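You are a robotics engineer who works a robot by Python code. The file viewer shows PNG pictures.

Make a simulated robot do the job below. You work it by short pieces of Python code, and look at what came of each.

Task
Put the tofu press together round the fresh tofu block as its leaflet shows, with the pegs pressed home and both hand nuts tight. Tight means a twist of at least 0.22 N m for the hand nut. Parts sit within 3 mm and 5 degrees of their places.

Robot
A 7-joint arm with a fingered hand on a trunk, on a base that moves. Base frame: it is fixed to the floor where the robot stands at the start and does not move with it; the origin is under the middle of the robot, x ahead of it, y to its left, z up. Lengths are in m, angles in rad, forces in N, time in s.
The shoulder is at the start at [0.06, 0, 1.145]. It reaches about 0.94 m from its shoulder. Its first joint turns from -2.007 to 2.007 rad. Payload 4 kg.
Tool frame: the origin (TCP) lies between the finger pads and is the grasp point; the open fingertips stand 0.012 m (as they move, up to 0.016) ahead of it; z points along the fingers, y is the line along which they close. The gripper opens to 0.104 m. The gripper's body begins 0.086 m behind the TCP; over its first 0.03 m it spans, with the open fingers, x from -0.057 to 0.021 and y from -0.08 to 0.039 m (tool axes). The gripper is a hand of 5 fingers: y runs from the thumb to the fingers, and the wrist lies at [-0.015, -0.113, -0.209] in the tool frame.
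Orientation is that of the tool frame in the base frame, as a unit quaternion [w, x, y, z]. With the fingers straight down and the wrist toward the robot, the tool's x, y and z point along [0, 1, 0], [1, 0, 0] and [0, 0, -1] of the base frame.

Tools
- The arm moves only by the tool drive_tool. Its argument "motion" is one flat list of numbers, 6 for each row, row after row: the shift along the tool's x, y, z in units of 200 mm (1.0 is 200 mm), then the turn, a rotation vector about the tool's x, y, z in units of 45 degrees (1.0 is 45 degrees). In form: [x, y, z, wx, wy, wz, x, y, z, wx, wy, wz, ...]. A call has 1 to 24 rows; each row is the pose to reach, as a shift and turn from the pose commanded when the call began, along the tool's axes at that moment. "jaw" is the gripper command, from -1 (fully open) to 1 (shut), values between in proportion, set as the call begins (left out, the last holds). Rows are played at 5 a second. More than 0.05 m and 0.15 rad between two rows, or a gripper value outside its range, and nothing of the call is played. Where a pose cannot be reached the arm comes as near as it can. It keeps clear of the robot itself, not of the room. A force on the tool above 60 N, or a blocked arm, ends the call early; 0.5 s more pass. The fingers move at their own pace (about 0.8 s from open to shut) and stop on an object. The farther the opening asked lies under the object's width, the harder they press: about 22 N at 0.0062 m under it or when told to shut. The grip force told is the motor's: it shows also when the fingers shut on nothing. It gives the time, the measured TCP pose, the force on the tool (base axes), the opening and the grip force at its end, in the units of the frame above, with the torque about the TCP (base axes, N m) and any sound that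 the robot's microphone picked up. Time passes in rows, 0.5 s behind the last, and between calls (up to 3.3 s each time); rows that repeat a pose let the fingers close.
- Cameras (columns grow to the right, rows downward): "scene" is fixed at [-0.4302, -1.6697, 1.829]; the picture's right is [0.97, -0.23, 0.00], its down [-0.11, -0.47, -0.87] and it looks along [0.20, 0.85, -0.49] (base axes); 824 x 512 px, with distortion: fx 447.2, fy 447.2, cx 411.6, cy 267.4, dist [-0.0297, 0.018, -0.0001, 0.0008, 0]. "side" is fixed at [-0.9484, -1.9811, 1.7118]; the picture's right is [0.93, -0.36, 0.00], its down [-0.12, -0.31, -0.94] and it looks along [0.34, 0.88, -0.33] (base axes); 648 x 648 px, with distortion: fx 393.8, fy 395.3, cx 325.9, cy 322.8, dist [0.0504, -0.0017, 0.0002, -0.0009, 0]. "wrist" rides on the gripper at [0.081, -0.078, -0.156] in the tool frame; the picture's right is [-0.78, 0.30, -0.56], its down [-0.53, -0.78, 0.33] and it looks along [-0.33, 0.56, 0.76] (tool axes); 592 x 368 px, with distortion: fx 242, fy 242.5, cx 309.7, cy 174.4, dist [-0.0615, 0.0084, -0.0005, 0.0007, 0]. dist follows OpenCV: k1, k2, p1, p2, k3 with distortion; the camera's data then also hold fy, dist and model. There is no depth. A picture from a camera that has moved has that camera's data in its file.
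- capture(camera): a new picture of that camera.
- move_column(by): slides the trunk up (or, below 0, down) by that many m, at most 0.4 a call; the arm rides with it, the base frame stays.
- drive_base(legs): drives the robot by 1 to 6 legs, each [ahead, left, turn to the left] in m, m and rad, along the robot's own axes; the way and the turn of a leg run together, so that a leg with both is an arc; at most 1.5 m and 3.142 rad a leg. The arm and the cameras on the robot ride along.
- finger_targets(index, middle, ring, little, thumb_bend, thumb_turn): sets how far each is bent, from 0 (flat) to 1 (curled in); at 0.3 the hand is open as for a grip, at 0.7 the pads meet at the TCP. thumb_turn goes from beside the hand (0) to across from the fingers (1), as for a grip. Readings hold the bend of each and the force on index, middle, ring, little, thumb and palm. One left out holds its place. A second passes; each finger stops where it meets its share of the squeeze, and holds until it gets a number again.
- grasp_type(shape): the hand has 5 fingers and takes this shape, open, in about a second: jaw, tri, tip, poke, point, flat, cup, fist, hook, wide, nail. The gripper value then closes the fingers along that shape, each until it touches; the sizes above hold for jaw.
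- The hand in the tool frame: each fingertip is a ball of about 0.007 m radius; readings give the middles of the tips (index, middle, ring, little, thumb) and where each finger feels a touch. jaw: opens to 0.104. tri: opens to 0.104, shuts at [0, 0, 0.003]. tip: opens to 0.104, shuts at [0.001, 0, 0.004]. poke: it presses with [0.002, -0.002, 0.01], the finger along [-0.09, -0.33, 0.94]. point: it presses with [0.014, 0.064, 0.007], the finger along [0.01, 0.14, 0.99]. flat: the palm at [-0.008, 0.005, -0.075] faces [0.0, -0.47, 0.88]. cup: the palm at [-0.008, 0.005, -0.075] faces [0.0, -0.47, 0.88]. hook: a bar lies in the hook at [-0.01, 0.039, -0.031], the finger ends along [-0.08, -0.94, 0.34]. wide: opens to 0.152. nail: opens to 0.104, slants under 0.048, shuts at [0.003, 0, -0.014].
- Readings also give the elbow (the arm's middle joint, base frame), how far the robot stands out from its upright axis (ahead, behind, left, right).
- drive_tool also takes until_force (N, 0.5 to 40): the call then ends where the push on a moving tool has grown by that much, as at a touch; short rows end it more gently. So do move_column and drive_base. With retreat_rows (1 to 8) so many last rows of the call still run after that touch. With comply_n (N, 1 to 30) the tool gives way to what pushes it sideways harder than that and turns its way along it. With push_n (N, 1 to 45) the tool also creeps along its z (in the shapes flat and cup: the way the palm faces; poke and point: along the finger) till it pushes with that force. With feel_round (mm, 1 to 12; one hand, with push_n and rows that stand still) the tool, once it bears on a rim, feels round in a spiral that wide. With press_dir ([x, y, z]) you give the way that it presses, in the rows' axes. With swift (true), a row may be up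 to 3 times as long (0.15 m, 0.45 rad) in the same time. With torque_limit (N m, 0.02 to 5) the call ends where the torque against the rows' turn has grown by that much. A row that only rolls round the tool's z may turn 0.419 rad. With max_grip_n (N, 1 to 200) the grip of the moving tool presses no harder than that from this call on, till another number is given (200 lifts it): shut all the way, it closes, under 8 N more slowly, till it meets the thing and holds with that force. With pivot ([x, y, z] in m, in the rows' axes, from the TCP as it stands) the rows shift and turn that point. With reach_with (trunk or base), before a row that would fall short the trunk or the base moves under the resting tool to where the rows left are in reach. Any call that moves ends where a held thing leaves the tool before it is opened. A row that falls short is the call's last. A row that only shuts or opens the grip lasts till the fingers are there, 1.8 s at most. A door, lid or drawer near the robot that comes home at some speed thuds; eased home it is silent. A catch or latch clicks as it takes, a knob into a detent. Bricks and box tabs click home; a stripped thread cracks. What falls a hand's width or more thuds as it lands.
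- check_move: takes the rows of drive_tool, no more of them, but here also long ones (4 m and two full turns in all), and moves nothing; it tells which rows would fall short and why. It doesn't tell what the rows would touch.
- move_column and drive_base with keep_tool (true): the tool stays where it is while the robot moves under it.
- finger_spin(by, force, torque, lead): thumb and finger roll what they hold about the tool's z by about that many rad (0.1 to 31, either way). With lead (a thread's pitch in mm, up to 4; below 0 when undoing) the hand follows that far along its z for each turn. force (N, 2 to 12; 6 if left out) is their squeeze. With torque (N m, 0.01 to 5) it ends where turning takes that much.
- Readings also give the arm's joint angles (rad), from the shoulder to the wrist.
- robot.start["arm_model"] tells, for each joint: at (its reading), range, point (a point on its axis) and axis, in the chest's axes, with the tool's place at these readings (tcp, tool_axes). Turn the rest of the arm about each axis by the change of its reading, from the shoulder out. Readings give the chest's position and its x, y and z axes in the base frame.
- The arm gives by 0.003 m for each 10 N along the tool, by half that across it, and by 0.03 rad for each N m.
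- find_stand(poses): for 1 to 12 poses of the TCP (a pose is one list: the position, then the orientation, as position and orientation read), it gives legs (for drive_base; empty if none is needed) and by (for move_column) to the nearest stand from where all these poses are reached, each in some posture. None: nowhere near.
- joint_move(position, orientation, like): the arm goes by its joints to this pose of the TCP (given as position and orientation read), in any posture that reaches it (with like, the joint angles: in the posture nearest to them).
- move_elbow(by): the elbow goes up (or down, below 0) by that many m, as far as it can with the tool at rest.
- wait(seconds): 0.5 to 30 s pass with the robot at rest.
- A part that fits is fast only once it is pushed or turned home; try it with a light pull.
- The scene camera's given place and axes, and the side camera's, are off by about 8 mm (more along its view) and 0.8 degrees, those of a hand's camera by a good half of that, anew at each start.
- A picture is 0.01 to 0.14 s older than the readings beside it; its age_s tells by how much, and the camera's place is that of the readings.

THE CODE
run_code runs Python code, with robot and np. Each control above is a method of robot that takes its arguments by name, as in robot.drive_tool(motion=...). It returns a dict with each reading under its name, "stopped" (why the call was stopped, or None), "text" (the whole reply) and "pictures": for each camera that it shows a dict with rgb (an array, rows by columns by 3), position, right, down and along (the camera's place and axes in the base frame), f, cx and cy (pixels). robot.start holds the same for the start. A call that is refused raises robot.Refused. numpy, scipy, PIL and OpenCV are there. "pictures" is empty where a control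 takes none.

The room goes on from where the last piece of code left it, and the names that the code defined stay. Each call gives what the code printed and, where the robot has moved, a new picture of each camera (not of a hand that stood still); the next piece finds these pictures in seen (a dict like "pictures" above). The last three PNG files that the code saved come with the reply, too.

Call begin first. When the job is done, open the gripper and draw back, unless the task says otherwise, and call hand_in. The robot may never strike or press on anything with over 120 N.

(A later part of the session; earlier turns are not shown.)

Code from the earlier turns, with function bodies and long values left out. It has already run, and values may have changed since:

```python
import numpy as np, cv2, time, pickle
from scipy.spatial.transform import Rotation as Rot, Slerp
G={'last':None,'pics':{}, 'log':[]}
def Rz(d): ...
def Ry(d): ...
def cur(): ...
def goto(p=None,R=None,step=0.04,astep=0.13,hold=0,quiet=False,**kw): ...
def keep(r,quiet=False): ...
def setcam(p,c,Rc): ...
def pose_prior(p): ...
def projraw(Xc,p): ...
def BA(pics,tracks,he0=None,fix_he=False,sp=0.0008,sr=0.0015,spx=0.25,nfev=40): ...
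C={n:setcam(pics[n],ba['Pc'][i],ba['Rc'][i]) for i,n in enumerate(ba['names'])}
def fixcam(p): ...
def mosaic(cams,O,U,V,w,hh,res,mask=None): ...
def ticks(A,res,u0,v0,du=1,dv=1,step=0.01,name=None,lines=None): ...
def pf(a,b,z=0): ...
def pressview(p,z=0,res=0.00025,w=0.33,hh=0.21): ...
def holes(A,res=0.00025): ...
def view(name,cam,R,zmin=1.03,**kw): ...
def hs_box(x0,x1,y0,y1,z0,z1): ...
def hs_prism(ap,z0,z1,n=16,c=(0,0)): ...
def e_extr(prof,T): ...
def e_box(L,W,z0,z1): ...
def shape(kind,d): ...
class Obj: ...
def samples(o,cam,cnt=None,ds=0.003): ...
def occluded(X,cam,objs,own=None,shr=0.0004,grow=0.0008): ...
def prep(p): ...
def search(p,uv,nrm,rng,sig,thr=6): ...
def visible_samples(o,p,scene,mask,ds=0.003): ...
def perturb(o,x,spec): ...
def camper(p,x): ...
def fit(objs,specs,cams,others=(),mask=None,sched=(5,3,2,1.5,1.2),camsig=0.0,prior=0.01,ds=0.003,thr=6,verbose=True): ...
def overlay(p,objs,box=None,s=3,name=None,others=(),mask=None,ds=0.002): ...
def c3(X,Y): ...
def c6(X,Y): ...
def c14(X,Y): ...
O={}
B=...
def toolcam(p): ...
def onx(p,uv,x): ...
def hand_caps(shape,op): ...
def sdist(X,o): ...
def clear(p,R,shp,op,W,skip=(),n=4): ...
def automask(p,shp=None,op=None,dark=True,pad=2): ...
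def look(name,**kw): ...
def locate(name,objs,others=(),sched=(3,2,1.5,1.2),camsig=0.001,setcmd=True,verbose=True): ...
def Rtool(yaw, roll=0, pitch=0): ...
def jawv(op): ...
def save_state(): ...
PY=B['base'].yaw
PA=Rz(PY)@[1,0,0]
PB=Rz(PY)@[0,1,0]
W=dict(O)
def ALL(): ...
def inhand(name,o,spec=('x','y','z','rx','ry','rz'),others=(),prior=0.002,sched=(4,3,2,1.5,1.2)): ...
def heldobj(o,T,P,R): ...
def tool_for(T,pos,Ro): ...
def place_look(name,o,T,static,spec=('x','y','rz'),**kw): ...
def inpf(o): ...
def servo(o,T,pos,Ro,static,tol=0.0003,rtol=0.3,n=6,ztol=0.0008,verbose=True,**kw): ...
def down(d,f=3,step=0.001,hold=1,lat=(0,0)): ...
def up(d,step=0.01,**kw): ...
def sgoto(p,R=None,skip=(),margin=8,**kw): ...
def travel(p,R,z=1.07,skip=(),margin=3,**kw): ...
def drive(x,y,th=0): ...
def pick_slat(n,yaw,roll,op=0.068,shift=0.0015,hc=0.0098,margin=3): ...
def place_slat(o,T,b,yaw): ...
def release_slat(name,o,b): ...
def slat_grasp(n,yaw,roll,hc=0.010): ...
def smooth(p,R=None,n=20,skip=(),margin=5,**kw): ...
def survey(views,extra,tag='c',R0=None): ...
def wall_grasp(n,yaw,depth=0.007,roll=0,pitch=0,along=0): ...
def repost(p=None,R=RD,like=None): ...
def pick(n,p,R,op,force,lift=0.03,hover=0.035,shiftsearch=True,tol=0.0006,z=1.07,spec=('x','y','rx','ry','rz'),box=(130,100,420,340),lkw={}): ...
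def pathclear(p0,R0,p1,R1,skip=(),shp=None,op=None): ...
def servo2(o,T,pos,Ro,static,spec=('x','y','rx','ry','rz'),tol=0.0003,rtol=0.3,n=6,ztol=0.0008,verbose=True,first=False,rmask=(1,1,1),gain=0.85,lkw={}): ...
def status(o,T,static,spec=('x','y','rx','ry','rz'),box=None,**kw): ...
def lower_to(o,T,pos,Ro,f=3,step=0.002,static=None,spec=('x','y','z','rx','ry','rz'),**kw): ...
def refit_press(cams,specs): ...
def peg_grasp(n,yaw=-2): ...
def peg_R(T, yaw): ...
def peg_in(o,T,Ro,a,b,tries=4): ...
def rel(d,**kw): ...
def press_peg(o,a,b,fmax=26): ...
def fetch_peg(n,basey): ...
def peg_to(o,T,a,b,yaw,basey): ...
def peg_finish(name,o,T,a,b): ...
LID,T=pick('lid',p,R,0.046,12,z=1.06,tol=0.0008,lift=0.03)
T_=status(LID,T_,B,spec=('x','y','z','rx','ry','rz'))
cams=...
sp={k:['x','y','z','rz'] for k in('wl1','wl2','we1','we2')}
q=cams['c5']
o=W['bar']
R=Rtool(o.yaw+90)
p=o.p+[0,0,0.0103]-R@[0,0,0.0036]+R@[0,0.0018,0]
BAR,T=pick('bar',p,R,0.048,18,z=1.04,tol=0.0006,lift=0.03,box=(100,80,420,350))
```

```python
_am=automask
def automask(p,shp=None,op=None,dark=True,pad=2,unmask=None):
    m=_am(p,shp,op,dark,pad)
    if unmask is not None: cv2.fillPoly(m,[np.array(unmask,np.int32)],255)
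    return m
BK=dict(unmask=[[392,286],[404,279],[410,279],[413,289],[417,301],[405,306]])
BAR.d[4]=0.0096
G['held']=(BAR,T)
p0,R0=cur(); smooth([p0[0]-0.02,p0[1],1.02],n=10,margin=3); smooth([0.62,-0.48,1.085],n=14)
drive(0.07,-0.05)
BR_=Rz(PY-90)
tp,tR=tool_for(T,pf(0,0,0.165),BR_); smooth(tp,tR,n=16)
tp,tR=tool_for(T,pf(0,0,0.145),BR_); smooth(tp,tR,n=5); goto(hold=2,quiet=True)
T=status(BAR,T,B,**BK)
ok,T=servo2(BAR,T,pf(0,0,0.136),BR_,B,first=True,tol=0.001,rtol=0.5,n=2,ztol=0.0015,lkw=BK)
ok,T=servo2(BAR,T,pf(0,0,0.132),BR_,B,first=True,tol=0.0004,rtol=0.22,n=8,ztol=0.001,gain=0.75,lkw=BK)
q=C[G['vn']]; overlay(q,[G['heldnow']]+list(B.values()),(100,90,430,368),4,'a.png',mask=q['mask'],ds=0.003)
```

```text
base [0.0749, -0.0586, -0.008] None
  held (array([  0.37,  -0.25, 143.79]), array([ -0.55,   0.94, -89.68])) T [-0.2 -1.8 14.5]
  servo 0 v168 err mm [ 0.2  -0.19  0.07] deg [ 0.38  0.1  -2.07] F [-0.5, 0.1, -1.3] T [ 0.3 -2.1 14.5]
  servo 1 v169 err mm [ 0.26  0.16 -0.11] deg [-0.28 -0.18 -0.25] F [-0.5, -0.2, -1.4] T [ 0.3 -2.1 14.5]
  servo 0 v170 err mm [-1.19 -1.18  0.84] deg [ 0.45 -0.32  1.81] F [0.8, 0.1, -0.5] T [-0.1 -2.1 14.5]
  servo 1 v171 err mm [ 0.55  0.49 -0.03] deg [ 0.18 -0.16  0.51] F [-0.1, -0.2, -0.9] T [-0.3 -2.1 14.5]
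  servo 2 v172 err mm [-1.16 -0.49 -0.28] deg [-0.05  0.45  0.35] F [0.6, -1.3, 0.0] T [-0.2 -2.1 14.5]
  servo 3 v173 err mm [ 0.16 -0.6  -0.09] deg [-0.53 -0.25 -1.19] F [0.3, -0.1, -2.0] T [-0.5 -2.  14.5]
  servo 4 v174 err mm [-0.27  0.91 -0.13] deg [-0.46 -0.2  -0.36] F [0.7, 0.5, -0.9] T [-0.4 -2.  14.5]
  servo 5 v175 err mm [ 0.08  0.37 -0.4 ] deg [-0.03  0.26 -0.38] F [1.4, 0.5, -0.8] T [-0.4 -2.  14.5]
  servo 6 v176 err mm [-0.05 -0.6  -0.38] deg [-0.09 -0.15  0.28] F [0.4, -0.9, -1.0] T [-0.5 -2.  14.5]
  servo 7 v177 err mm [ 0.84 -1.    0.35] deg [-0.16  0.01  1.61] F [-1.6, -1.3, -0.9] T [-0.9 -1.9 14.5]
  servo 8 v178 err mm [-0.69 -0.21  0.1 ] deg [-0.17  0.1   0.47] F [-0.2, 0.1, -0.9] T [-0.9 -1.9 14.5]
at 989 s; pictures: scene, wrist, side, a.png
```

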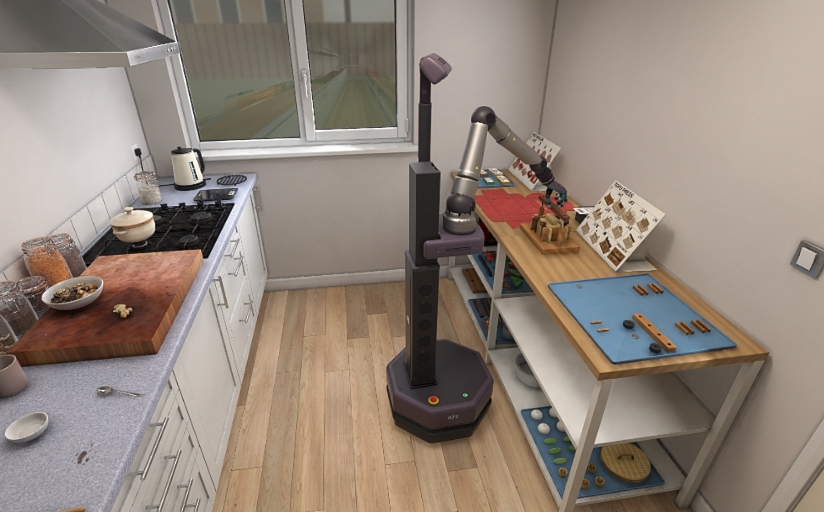

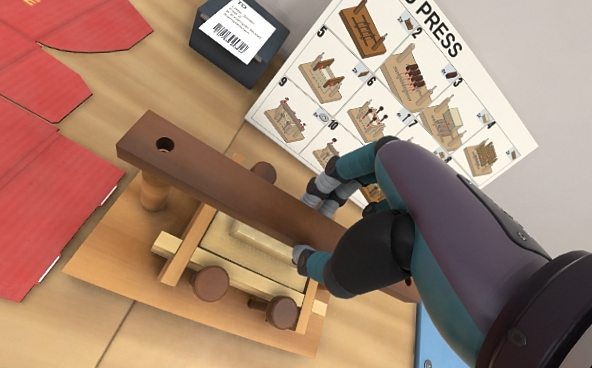

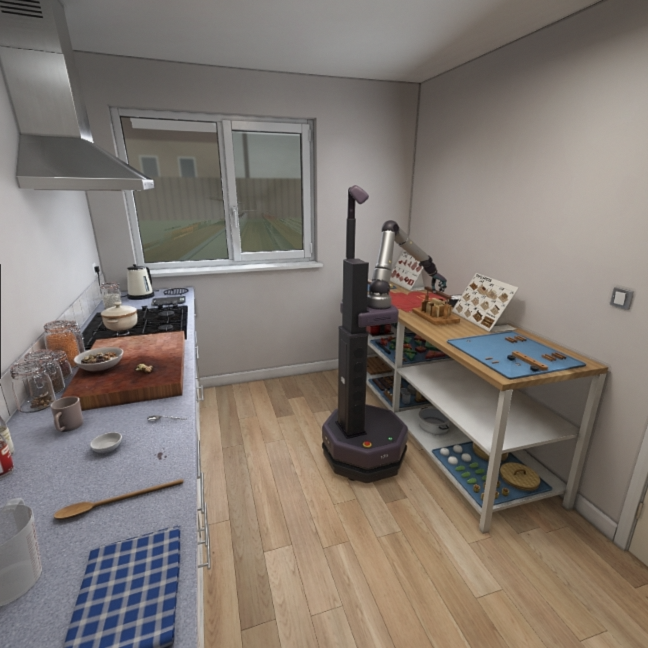

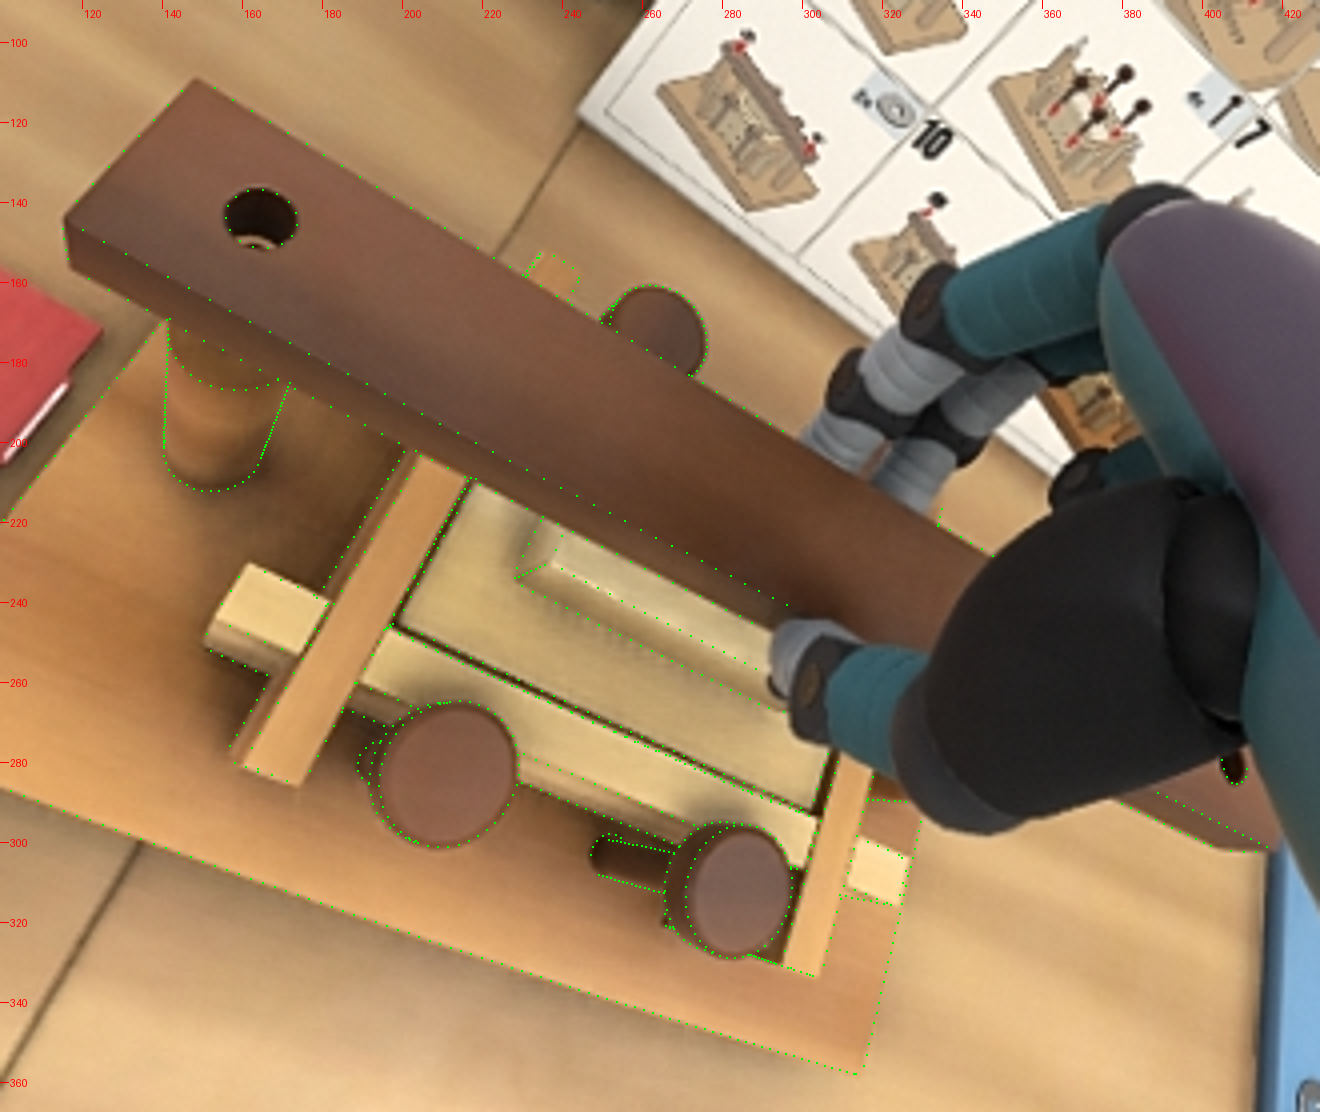

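```python
up(0.004,step=0.004)
goto(jaw=jawv(0.0235),max_grip_n=200,hold=5)
for i in range(7):
    T=status(BAR,T,B,**BK); r=keep(robot.wait(seconds=1.5),True); print('   ',r['opening'],r['finger forces'],r['bend'])
```

```text
t 991.6 p [0.6442, 0.0891, 1.0427] F [-0.3, -0.6, -0.4] T [0.05, 0.01, -0.02] op 0.0238 gf 5.5 ff [3.9, 2.5, 0.0, 0.0, 6.4, 0.0] | mean force: [-0.04, 0.04, -0.67] ; touch: [[0.0091, 0.0133, 0.0038], [-0.0093, 0.0133, 0.0038], -, -, [-0.0002, -0.0169, 0.0028]]
  held (array([ -1.49,   0.45, 135.8 ]), array([ -0.36,  -0.73, -89.32])) T [-0.7 -3.  14.5]
    0.0241 [2.3, 1.5, 0.1, 0.0, 3.8, 0.0] [0.61, 0.61, 1.0, 1.0, 0.59, 1.0]
  held (array([ -1.74,   0.44, 135.76]), array([ -0.37,  -1.61, -88.6 ])) T [-0.7 -3.2 14.5]
    0.0231 [2.8, 1.8, 0.0, 0.0, 4.6, 0.0] [0.61, 0.61, 1.0, 1.0, 0.59, 1.0]
  held (array([ -1.78,   0.33, 135.77]), array([ -0.63,  -1.16, -89.59])) T [-0.8 -3.2 14.5]
    0.0227 [2.9, 2.3, 0.0, 0.1, 5.1, 0.0] [0.61, 0.61, 1.0, 1.0, 0.59, 1.0]
  held (array([ -1.63,   0.3 , 135.77]), array([ -0.9 ,  -1.67, -88.8 ])) T [-0.8 -3.1 14.5]
    0.0227 [2.5, 1.8, 0.1, 0.0, 4.5, 0.1] [0.61, 0.61, 1.0, 1.0, 0.59, 1.0]
  held (array([ -1.93,   0.31, 135.78]), array([ -1.16,  -1.74, -88.53])) T [-0.8 -3.4 14.5]
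    0.0261 [2.3, 1.6, 0.1, 0.0, 3.8, 0.0] [0.61, 0.61, 0.99, 0.99, 0.59, 1.0]
  held (array([ -1.41,   0.77, 135.84]), array([ -0.49,   0.47, -89.06])) T [-0.4 -3.  14.5]
    0.0258 [4.0, 3.4, 0.0, 0.0, 7.6, 0.0] [0.62, 0.62, 1.0, 1.0, 0.59, 1.0]
  held (array([ -1.35,   0.68, 135.86]), array([ -0.53,   0.51, -89.98])) T [-0.5 -2.9 14.5]
    0.0255 [2.6, 2.0, 0.1, 0.0, 4.9, 0.0] [0.61, 0.61, 0.99, 1.0, 0.58, 1.0]
at 1002 s; pictures: scene, wrist, side
```

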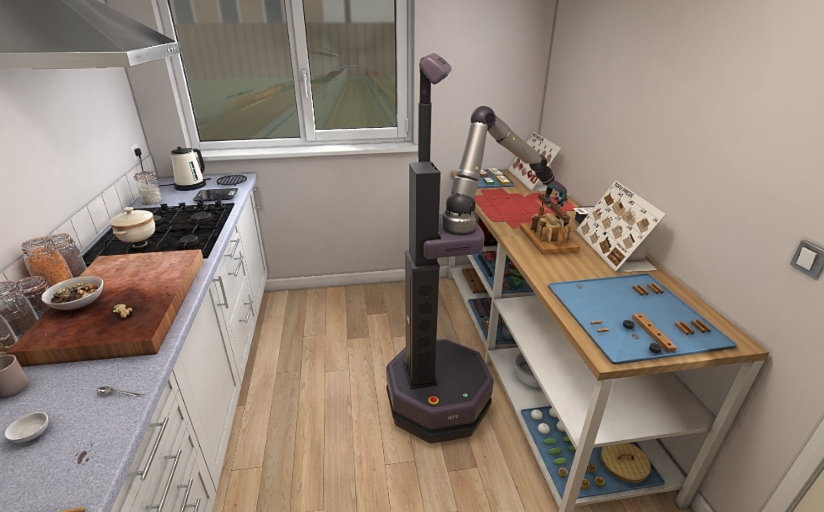

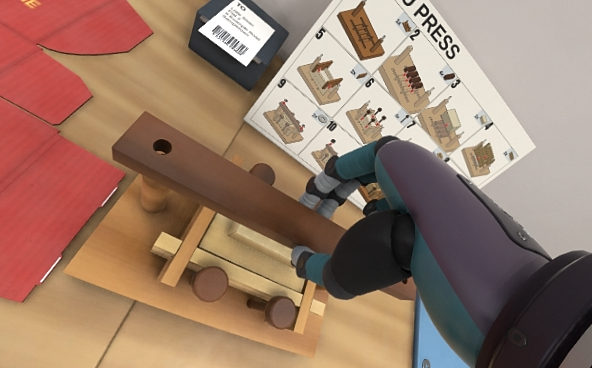

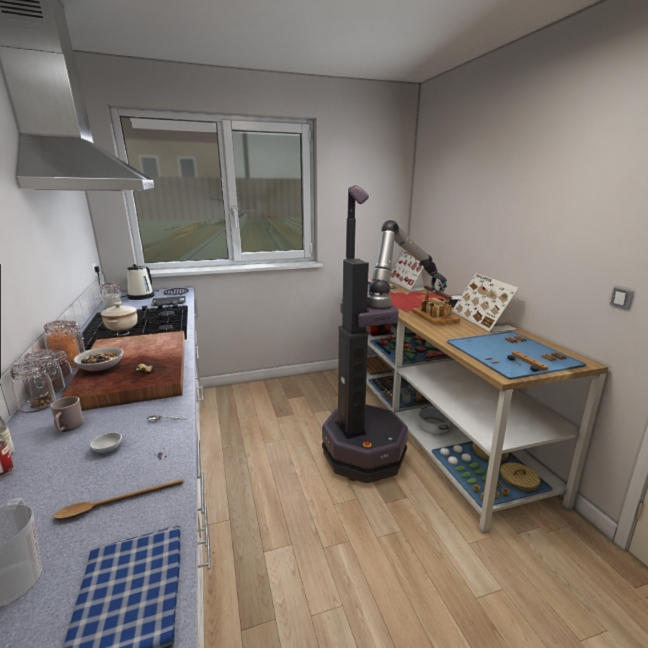

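```python
goto(jaw=1,max_grip_n=200,hold=5)
for i in range(7):
    T=status(BAR,T,B,**BK); r=keep(robot.wait(seconds=1.5),True); print('   ',r['opening'],r['finger forces'],r['bend'])
```

```text
t 1003.5 p [0.6442, 0.0891, 1.0427] F [0.6, -0.3, -0.4] T [0.02, 0.0, 0.0] op 0.0216 gf 22.1 ff [11.2, 10.7, 0.0, 0.0, 22.0, 0.1] | mean force: [-0.06, -0.13, -0.29] ; touch: [[0.0095, 0.0132, 0.0038], [-0.0089, 0.014, 0.0043], -, -, [-0.0014, -0.0174, 0.0027]]
  held (array([ -1.05,   0.54, 135.78]), array([ -1.22,   0.28, -88.56])) T [-0.6 -2.6 14.5]
    0.0216 [11.2, 10.8, 0.0, 0.1, 22.0, 0.0] [0.62, 0.62, 1.0, 1.0, 0.58, 1.0]
  held (array([ -1.07,   0.54, 135.8 ]), array([ -1.33,   0.32, -88.54])) T [-0.6 -2.6 14.5]
    0.0216 [11.3, 10.8, 0.0, 0.1, 22.1, 0.0] [0.62, 0.62, 1.0, 1.0, 0.58, 1.0]
  held (array([ -1.06,   0.54, 135.82]), array([ -1.37,   0.33, -88.53])) T [-0.6 -2.6 14.5]
    0.0212 [10.7, 10.1, 0.0, 0.0, 20.8, 0.0] [0.62, 0.62, 1.0, 1.0, 0.59, 1.0]
  held (array([ -1.77,  -1.  , 135.82]), array([ -1.46,   0.83, -90.02])) T [-2.1 -3.3 14.5]
    0.0212 [10.1, 11.4, 0.1, 0.1, 21.5, 0.1] [0.62, 0.62, 1.0, 1.0, 0.59, 1.0]
  held (array([ -1.5 ,  -0.84, 135.83]), array([ -1.49,   0.77, -89.74])) T [-2.  -3.  14.5]
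    0.021 [10.9, 10.3, 0.0, 0.0, 21.1, 0.1] [0.62, 0.62, 1.0, 1.0, 0.59, 1.0]
  held (array([ -1.13,  -0.63, 135.83]), array([ -1.19,  -1.02, -88.94])) T [-1.8 -2.7 14.5]
    0.021 [10.9, 10.3, 0.1, 0.0, 21.1, 0.0] [0.62, 0.62, 1.0, 1.0, 0.59, 1.0]
  held (array([ -1.13,  -0.57, 135.83]), array([ -1.16,  -1.15, -88.98])) T [-1.7 -2.7 14.5]
    0.021 [10.9, 10.4, 0.0, 0.1, 21.2, 0.1] [0.62, 0.62, 1.0, 1.0, 0.59, 1.0]
at 1014 s; pictures: scene, wrist, side
```

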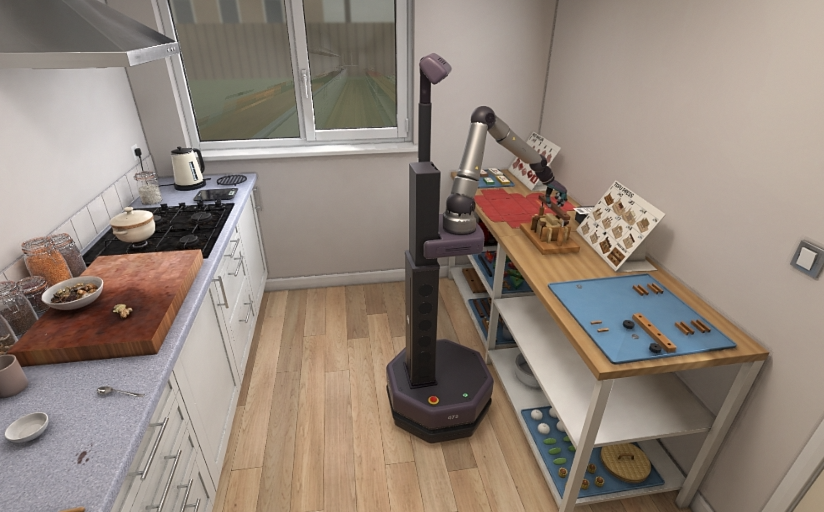

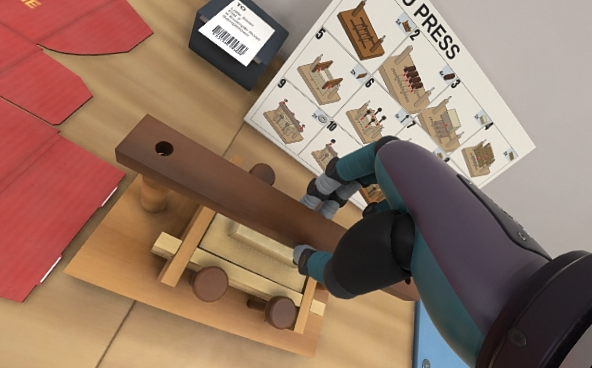

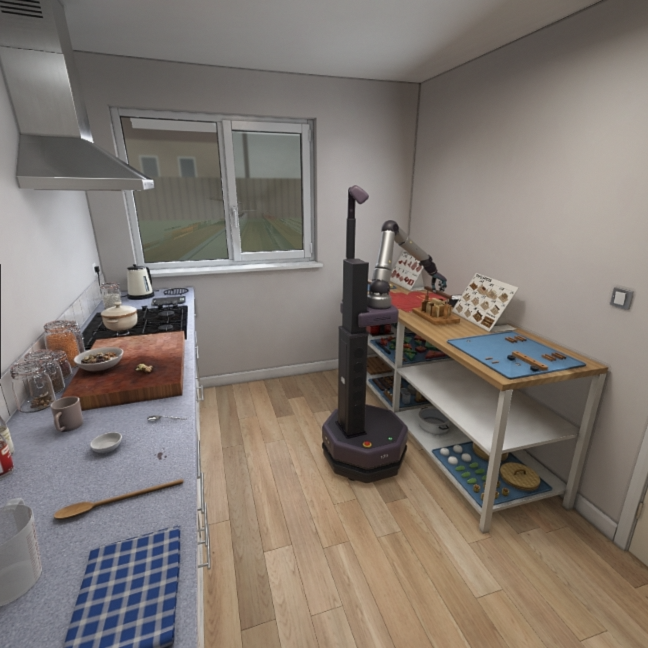

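```python
def holes_err():
    h_=G['heldnow']; out=[]
    for s,k in((-1,'postL'),(1,'postR')):
        x=h_.p+h_.R@[s*0.1148,0,0]-(B[k].p+[0,0,0.129]); out.append(np.array([x@PA,x@PB,x[2]])*1000)
    return out
def bar_pose(zl,zr):
    th=-np.degrees(np.arcsin((zr-zl)/0.2296)); Ro=Rz(PY-90+0.02)@Ry(th)
    return B['postL'].p+[0,0,0.129+zl]-Ro@[-0.1148,0,0],Ro
def bar_step(zl,zr,gain=0.8):
    global T
    pos,Ro=bar_pose(zl,zr); tp,tR=tool_for(T,pos,Ro); p0,R0=cur()
    tp=p0+(tp-p0)*gain; tR=Rot.from_rotvec(Rot.from_matrix(tR@R0.T).as_rotvec()*gain).as_matrix()@R0
    r=goto(tp,tR,step=0.003,astep=0.02,hold=1,quiet=True)
    return bar_see()
def bar_see():
    global T
    import io,contextlib
    with contextlib.redirect_stdout(io.StringIO()): T=status(BAR,T,B,**BK)
    eL,eR=holes_err(); print('  L',np.round(eL,2),'R',np.round(eR,2),'F',G['last']['ft_force'],G['last']['ft_torque']); return eL,eR
eL,eR=bar_step(0.005,0.016,1.0)
ok=False
for i in range(8):
    eL,eR=bar_step(0.0022,0.014)
    if np.hypot(*eL[:2])<0.45 and eL[2]<3.6: ok=True; break
if ok:
    r=down(0.0075,f=2.5,step=0.0015); bar_see()
```

```text
L [ 0.81 -0.1   5.79] R [-0.35  0.25 15.26] F [-0.5, 0.0, -1.0] [-0.03, 0.0, 0.03]
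  L [ 0.49 -0.13  2.51] R [-0.44  0.31 13.99] F [-0.4, -1.2, -1.3] [-0.02, -0.01, 0.0]
  L [-0.21  0.44  2.16] R [ 0.13  0.9  13.92] F [-0.7, -0.4, -1.4] [0.0, -0.01, -0.01]
  L [-0.83 -0.16  3.12] R [ 0.1   0.3  14.87] F [0.8, -1.1, -0.4] [0.01, -0.01, 0.02]
  L [-0.03  0.33  1.65] R [-0.83  0.83 14.03] F [-0.4, -0.7, -0.9] [0.03, -0.02, 0.01]
 t 1019.1 p [0.6439, 0.0903, 1.0366] F [-0.2, 0.7, -0.9] T [0.0, 0.0, 0.03] op 0.021 gf 22.6 ff [11.0, 10.1, 0.0, 0.1, 21.1, 0.0] | touch: [[0.0072, 0.0125, 0.0037], [-0.0105, 0.0145, 0.0032], -, -, [-0.0016, -0.0169, 0.0027]]
  L [ 0.64 -1.28 -5.04] R [-0.36 -0.79  7.17] F [-0.2, 0.7, -0.9] [0.0, 0.0, 0.03]
at 1019 s; pictures: scene, wrist, side
```

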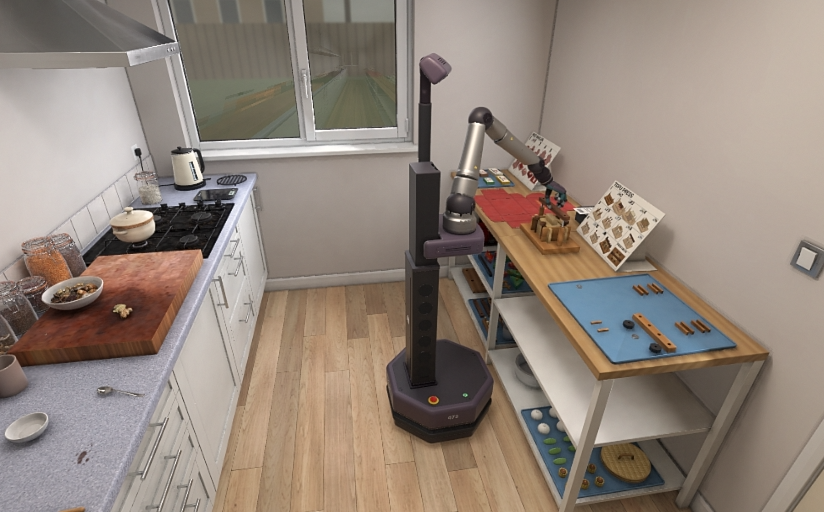

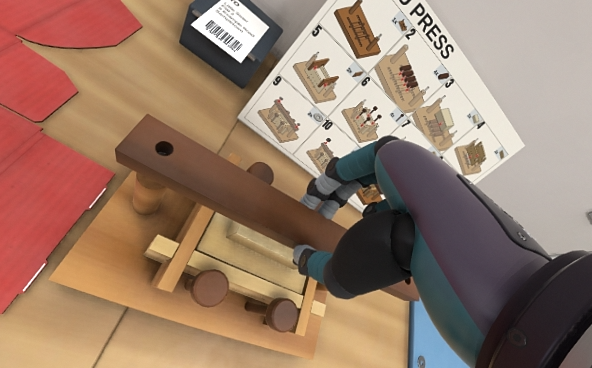

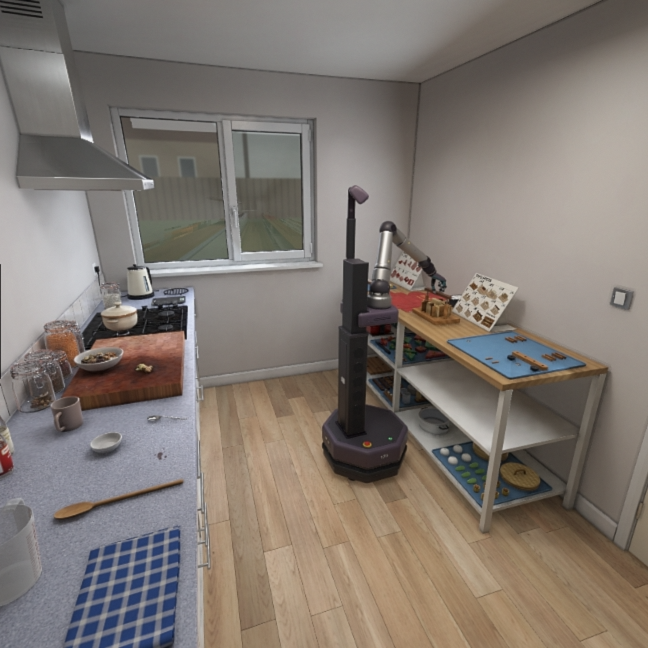

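```python
ok=False
for i in range(8):
    eL,eR=bar_step(-0.006,0.0028,gain=0.8)
    if np.hypot(*eR[:2])<0.55 and eR[2]<4: ok=True; break
if ok:
    r=down(0.008,f=3,step=0.0015); eL,eR=bar_see()
    if not r['stopped'] and eR[2]<-2:
        eL,eR=bar_step(-0.012,-0.010)
```

```text
L [ 0.32  0.57 -6.11] R [-0.48  0.96  4.11] F [1.4, -1.4, -0.8] [0.05, 0.01, 0.0]
  L [-0.46  0.11 -5.02] R [-0.81  0.41  2.91] F [0.3, 0.1, -2.1] [0.0, 0.0, 0.02]
  L [ 0.8   0.17 -6.46] R [-0.54  0.49  2.16] F [0.6, -0.9, 0.0] [0.0, 0.01, -0.02]
  L [ 0.91  0.63 -6.42] R [-0.28  0.93  1.82] F [0.1, 0.4, -1.1] [0.04, 0.0, 0.0]
  L [ 0.25  0.58 -6.16] R [-1.02  0.94  3.54] F [0.1, -0.9, -1.2] [-0.01, 0.0, -0.02]
  L [ 0.23 -0.18 -5.96] R [-0.38  0.14  2.87] F [-1.1, -0.2, -0.5] [0.02, 0.04, -0.11]
 t 1024.8 p [0.6438, 0.0897, 1.0249] F [-0.4, 0.2, -1.2] T [0.05, -0.01, -0.11] op 0.0204 gf 22.0 ff [11.8, 8.9, 0.0, 0.1, 21.9, 0.0] | touch: [[0.0097, 0.0126, 0.0038], [-0.0076, 0.0129, 0.0033], -, -, [0.0001, -0.017, 0.0038]]
  L [ -0.73   0.66 -12.46] R [-0.61  0.87 -7.41] F [-0.4, 0.2, -1.2] [0.05, -0.01, -0.11]
  L [  1.21   0.   -12.92] R [-0.41  0.23 -7.63] F [-1.3, 1.0, -0.7] [0.0, 0.03, -0.11]
at 1026 s; pictures: scene, wrist, side
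```

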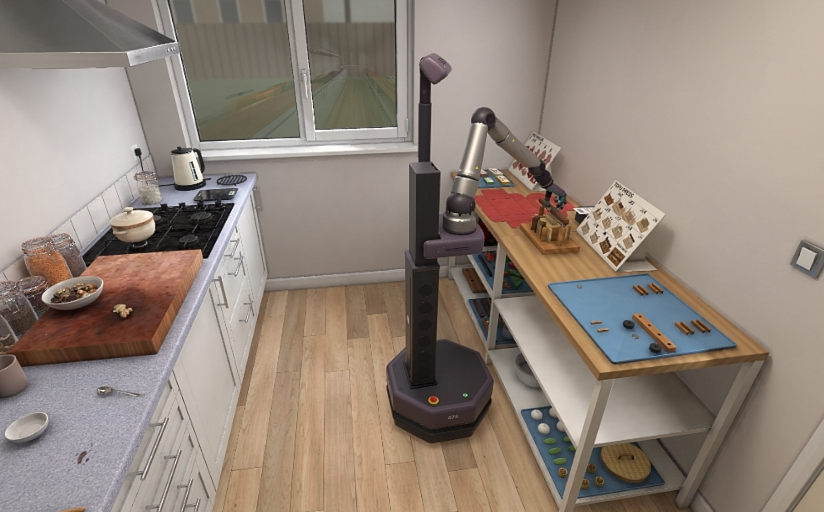

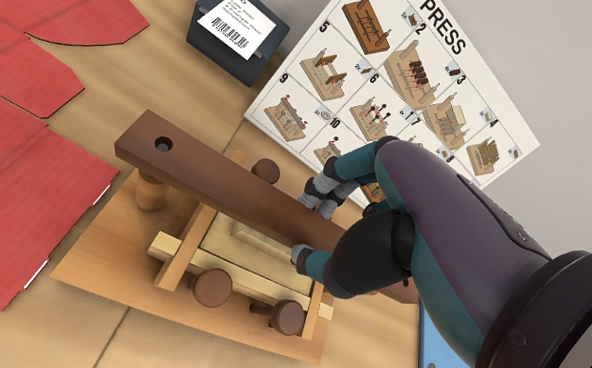

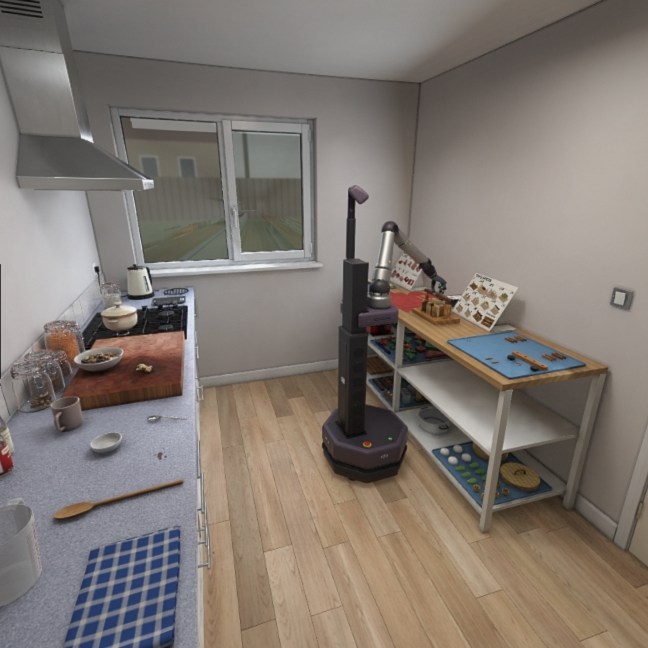

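```python
pos,Ro=bar_pose(-0.027,-0.027); tp,tR=tool_for(T,pos,Ro)
r=goto(tp,tR,step=0.002,hold=1,until_force=4); eL,eR=bar_see()
if not r['stopped']:
    r=down(0.011,f=4); eL,eR=bar_see(); keep(robot.wait(seconds=1))
```

```text
t 1027.8 p [0.6452, 0.0892, 1.0078] F [0.5, -1.0, -1.1] T [0.04, 0.01, -0.07] op 0.0205 gf 21.6 ff [11.7, 10.0, 0.0, 0.1, 21.7, 0.0] | touch: [[0.0107, 0.0129, 0.0042], [-0.0076, 0.0128, 0.003], -, -, [0.0002, -0.0167, 0.0028]]
  L [ -0.6    0.73 -29.15] R [ -0.41   0.92 -25.65] F [0.5, -1.0, -1.1] [0.04, 0.01, -0.07]
 t 1030.2 p [0.644, 0.0884, 1.0032] F [-0.9, -0.7, 0.8] T [-0.04, 0.0, -0.05] op 0.0202 gf 22.9 ff [12.0, 9.3, 0.0, 0.1, 21.9, 0.1] | touch: [[0.0105, 0.0131, 0.0038], [-0.0079, 0.013, 0.003], -, -, [0.0012, -0.017, 0.0028]] ; stopped in row 9: the force on the tool changed by as much as was asked; the commanded pose now lies on the row's line, as far along as the tool got
  L [ -0.     0.2  -35.39] R [ -0.4    0.42 -30.03] F [-0.9, -0.7, 0.8] [-0.04, 0.0, -0.05]
 t 1031.2 p [0.644, 0.0884, 1.0033] F [0.2, -0.8, -0.8] T [-0.05, -0.01, -0.04] op 0.0202 gf 22.9 ff [12.0, 9.3, 0.0, 0.0, 21.5, 0.0] | mean force: [-0.16, -0.69, 0.24] ; touch: [[0.01, 0.0129, 0.0034], [-0.0084, 0.0139, 0.0028], -, -, [-0.0002, -0.0171, 0.0034]]
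at 1031 s; pictures: scene, wrist, side
```

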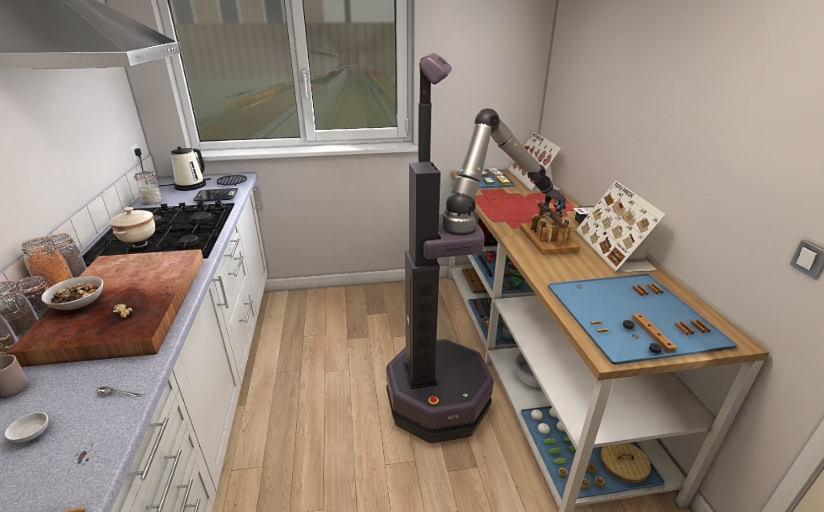

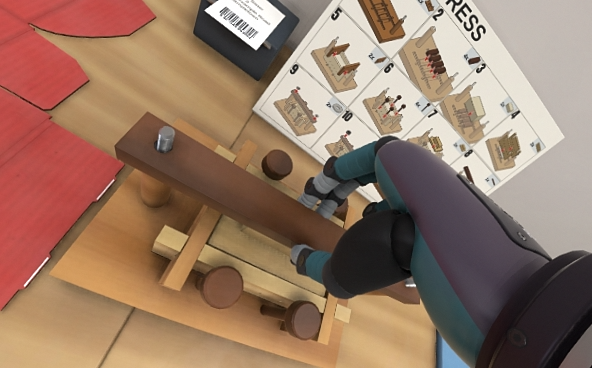

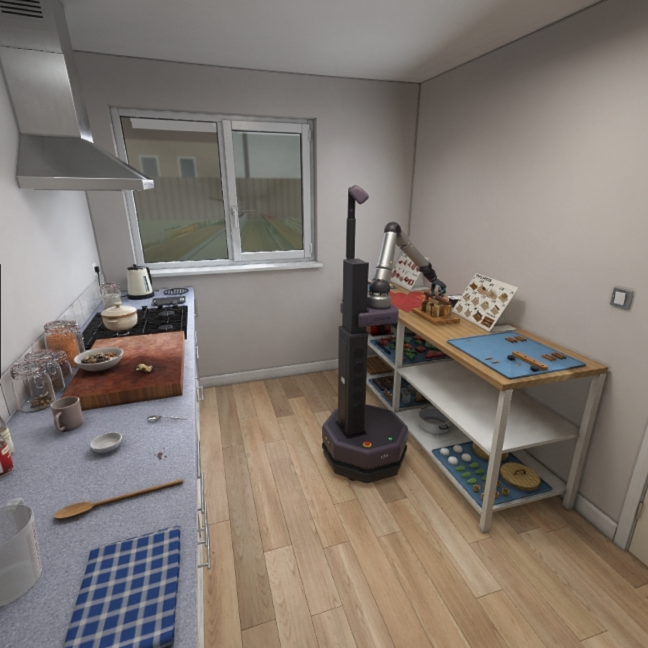

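```python
eL,eR=bar_step(-0.0350,-0.0340,gain=0.9)
goto(jaw=jawv(0.046),hold=5,quiet=True); G['held']=None
up(0.04,hold=1)
o=Obj('bar',BAR.d,pf(0,0,0.0944),PY-90); W['bar']=o
cams=survey([(None,None),(pf(0.0,0.0,0.20),Rtool(PY-40)),(pf(0.0,0,0.20),Rtool(PY)),(pf(0.04,-0.12,0.20),Rtool(PY)),(pf(0.04,0.0,0.20),Rtool(PY+45))],[o])
B['bar']=o
sp={k:['x','y','z','rz'] for k in('wl1','wl2','we1','we2')}; sp.update({k:['x','y','z'] for k in('pRL','pRR','pFL','pFR')}); sp['bar']=['x','y','z','rx','ry','rz']
refit_press(cams,sp); save_state()
q=cams['c3']; overlay(q,list(B.values()),(0,60,330,368),3,'a.png',mask=q['mask'],ds=0.004)
```

```text
L [  0.34   0.05 -35.21] R [ -0.29   0.26 -30.18] F [-0.7, -0.1, 3.0] [0.01, -0.04, -0.07]
wl1 (array([39.49,  0.46, -5.13]), array([  0.  ,   0.  , -90.12]))
wl2 (array([-39.35,   0.47,  -4.99]), array([  0.  ,   0.  , -90.12]))
we1 (array([-0.31, 65.28,  1.04]), array([ 0.  ,  0.  , -0.02]))
we2 (array([ -0.31, -65.62,   1.13]), array([ 0.  ,  0.  , -0.08]))
pRL (array([ 56.54,  36.3 , -15.42]), array([0.  , 0.  , 3.62]))
pRR (array([ 57.01, -36.14, -15.68]), array([0.  , 0.  , 3.62]))
pFL (array([-55.68,  36.19, -14.8 ]), array([0.  , 0.  , 3.62]))
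pFR (array([-56.32, -35.35, -14.81]), array([0.  , 0.  , 3.62]))
bar (array([ 0.61, -0.01, 94.71]), array([  0.76,   0.12, -89.69]))
at 1042 s; pictures: scene, wrist, side, a.png
```

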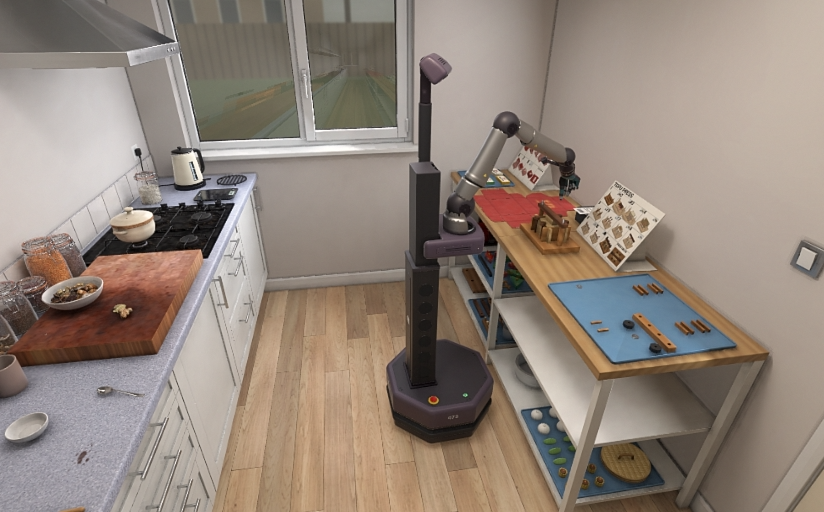

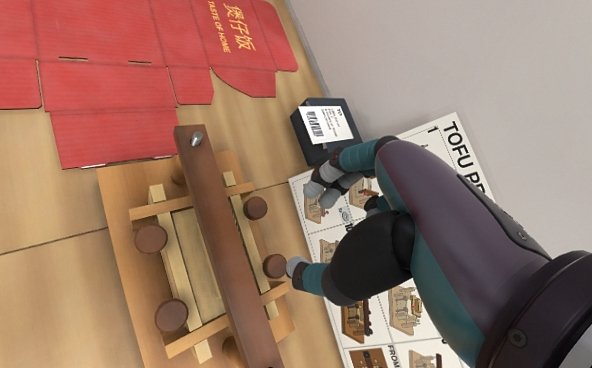

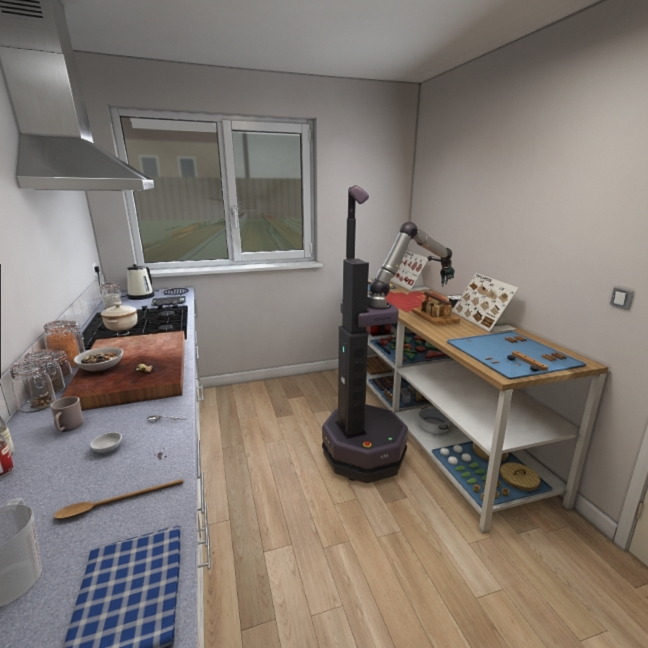

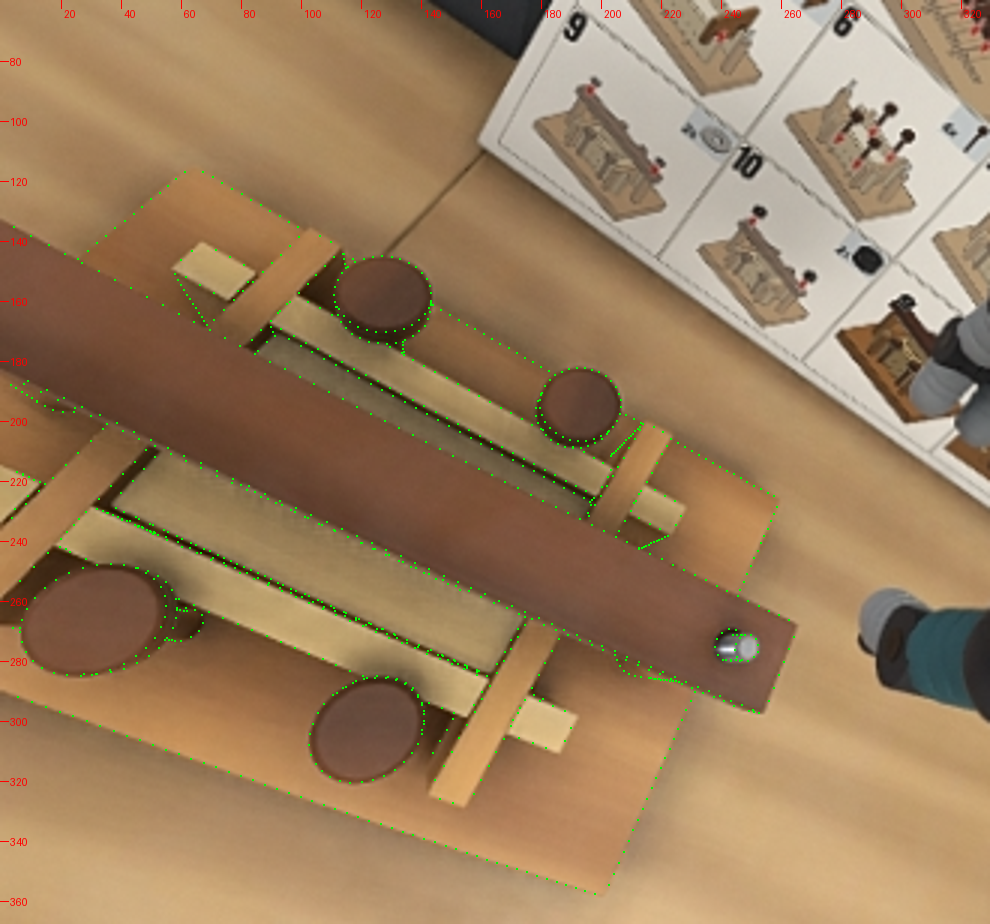

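```python
B['bar'].R=Rz(B['bar'].yaw)
sgoto([0.57,-0.12,1.10],Rtool(-2),quiet=True)
drive(0.06,-0.22)
keep(robot.grasp_type(shape='nail'),True)
r=goto(jaw=jawv(0.035),hold=5); print(r['fingertips'],r['bend'])
for n in('w1','w2'): W[n].d=np.array([0.0234,0.0022,0.0088]); W[n].p[2]=0.8663
def tipmid():
    f=np.array(G['last']['fingertips']); return (f[0]+f[4])/2
tm=tipmid(); print(tm)
R=Rtool(-2); o=W['w1']
p=o.p+[0,0,0.0075+0.025]-R@tm
travel(p,R,z=1.05,skip=('mat',))
WK=dict(dark=False,pad=1)
q=look('wa',**WK); q=locate('wa',O)
overlay(q,O.values(),(220,160,400,320),5,'a.png',mask=q['mask'],ds=0.002)
```

```text
base [0.0617, -0.2142, -0.003] None
 t 1050.0 p [0.5572, -0.2695, 1.1003] F [-0.2, 0.0, -0.7] T [0.01, 0.0, -0.02] op 0.0346 gf 0.0 ff [0.0, 0.0, 0.0, 0.1, 0.0, 0.0] | mean force: [-0.1, 0.06, 0.19]
[[0.0016, 0.0241, -0.014], [-0.0085, -0.0039, -0.0473], [-0.0251, -0.0071, -0.0553], [-0.0359, -0.0078, -0.0614], [0.0021, -0.0246, -0.0154]] [0.68, 0.93, 0.95, 0.96, 0.48, 1.0]
[ 0.0019 -0.0003 -0.0147]
wa loc [ 558.8 -343.   885.1] vs reading [-0.6 -0.9  0.2] n 47 med 0.23 true-cmd [-0.4 -3.5  1. ] [1.2 1.4 0.1]
at 1053 s; pictures: scene, wrist, side, a.png
```

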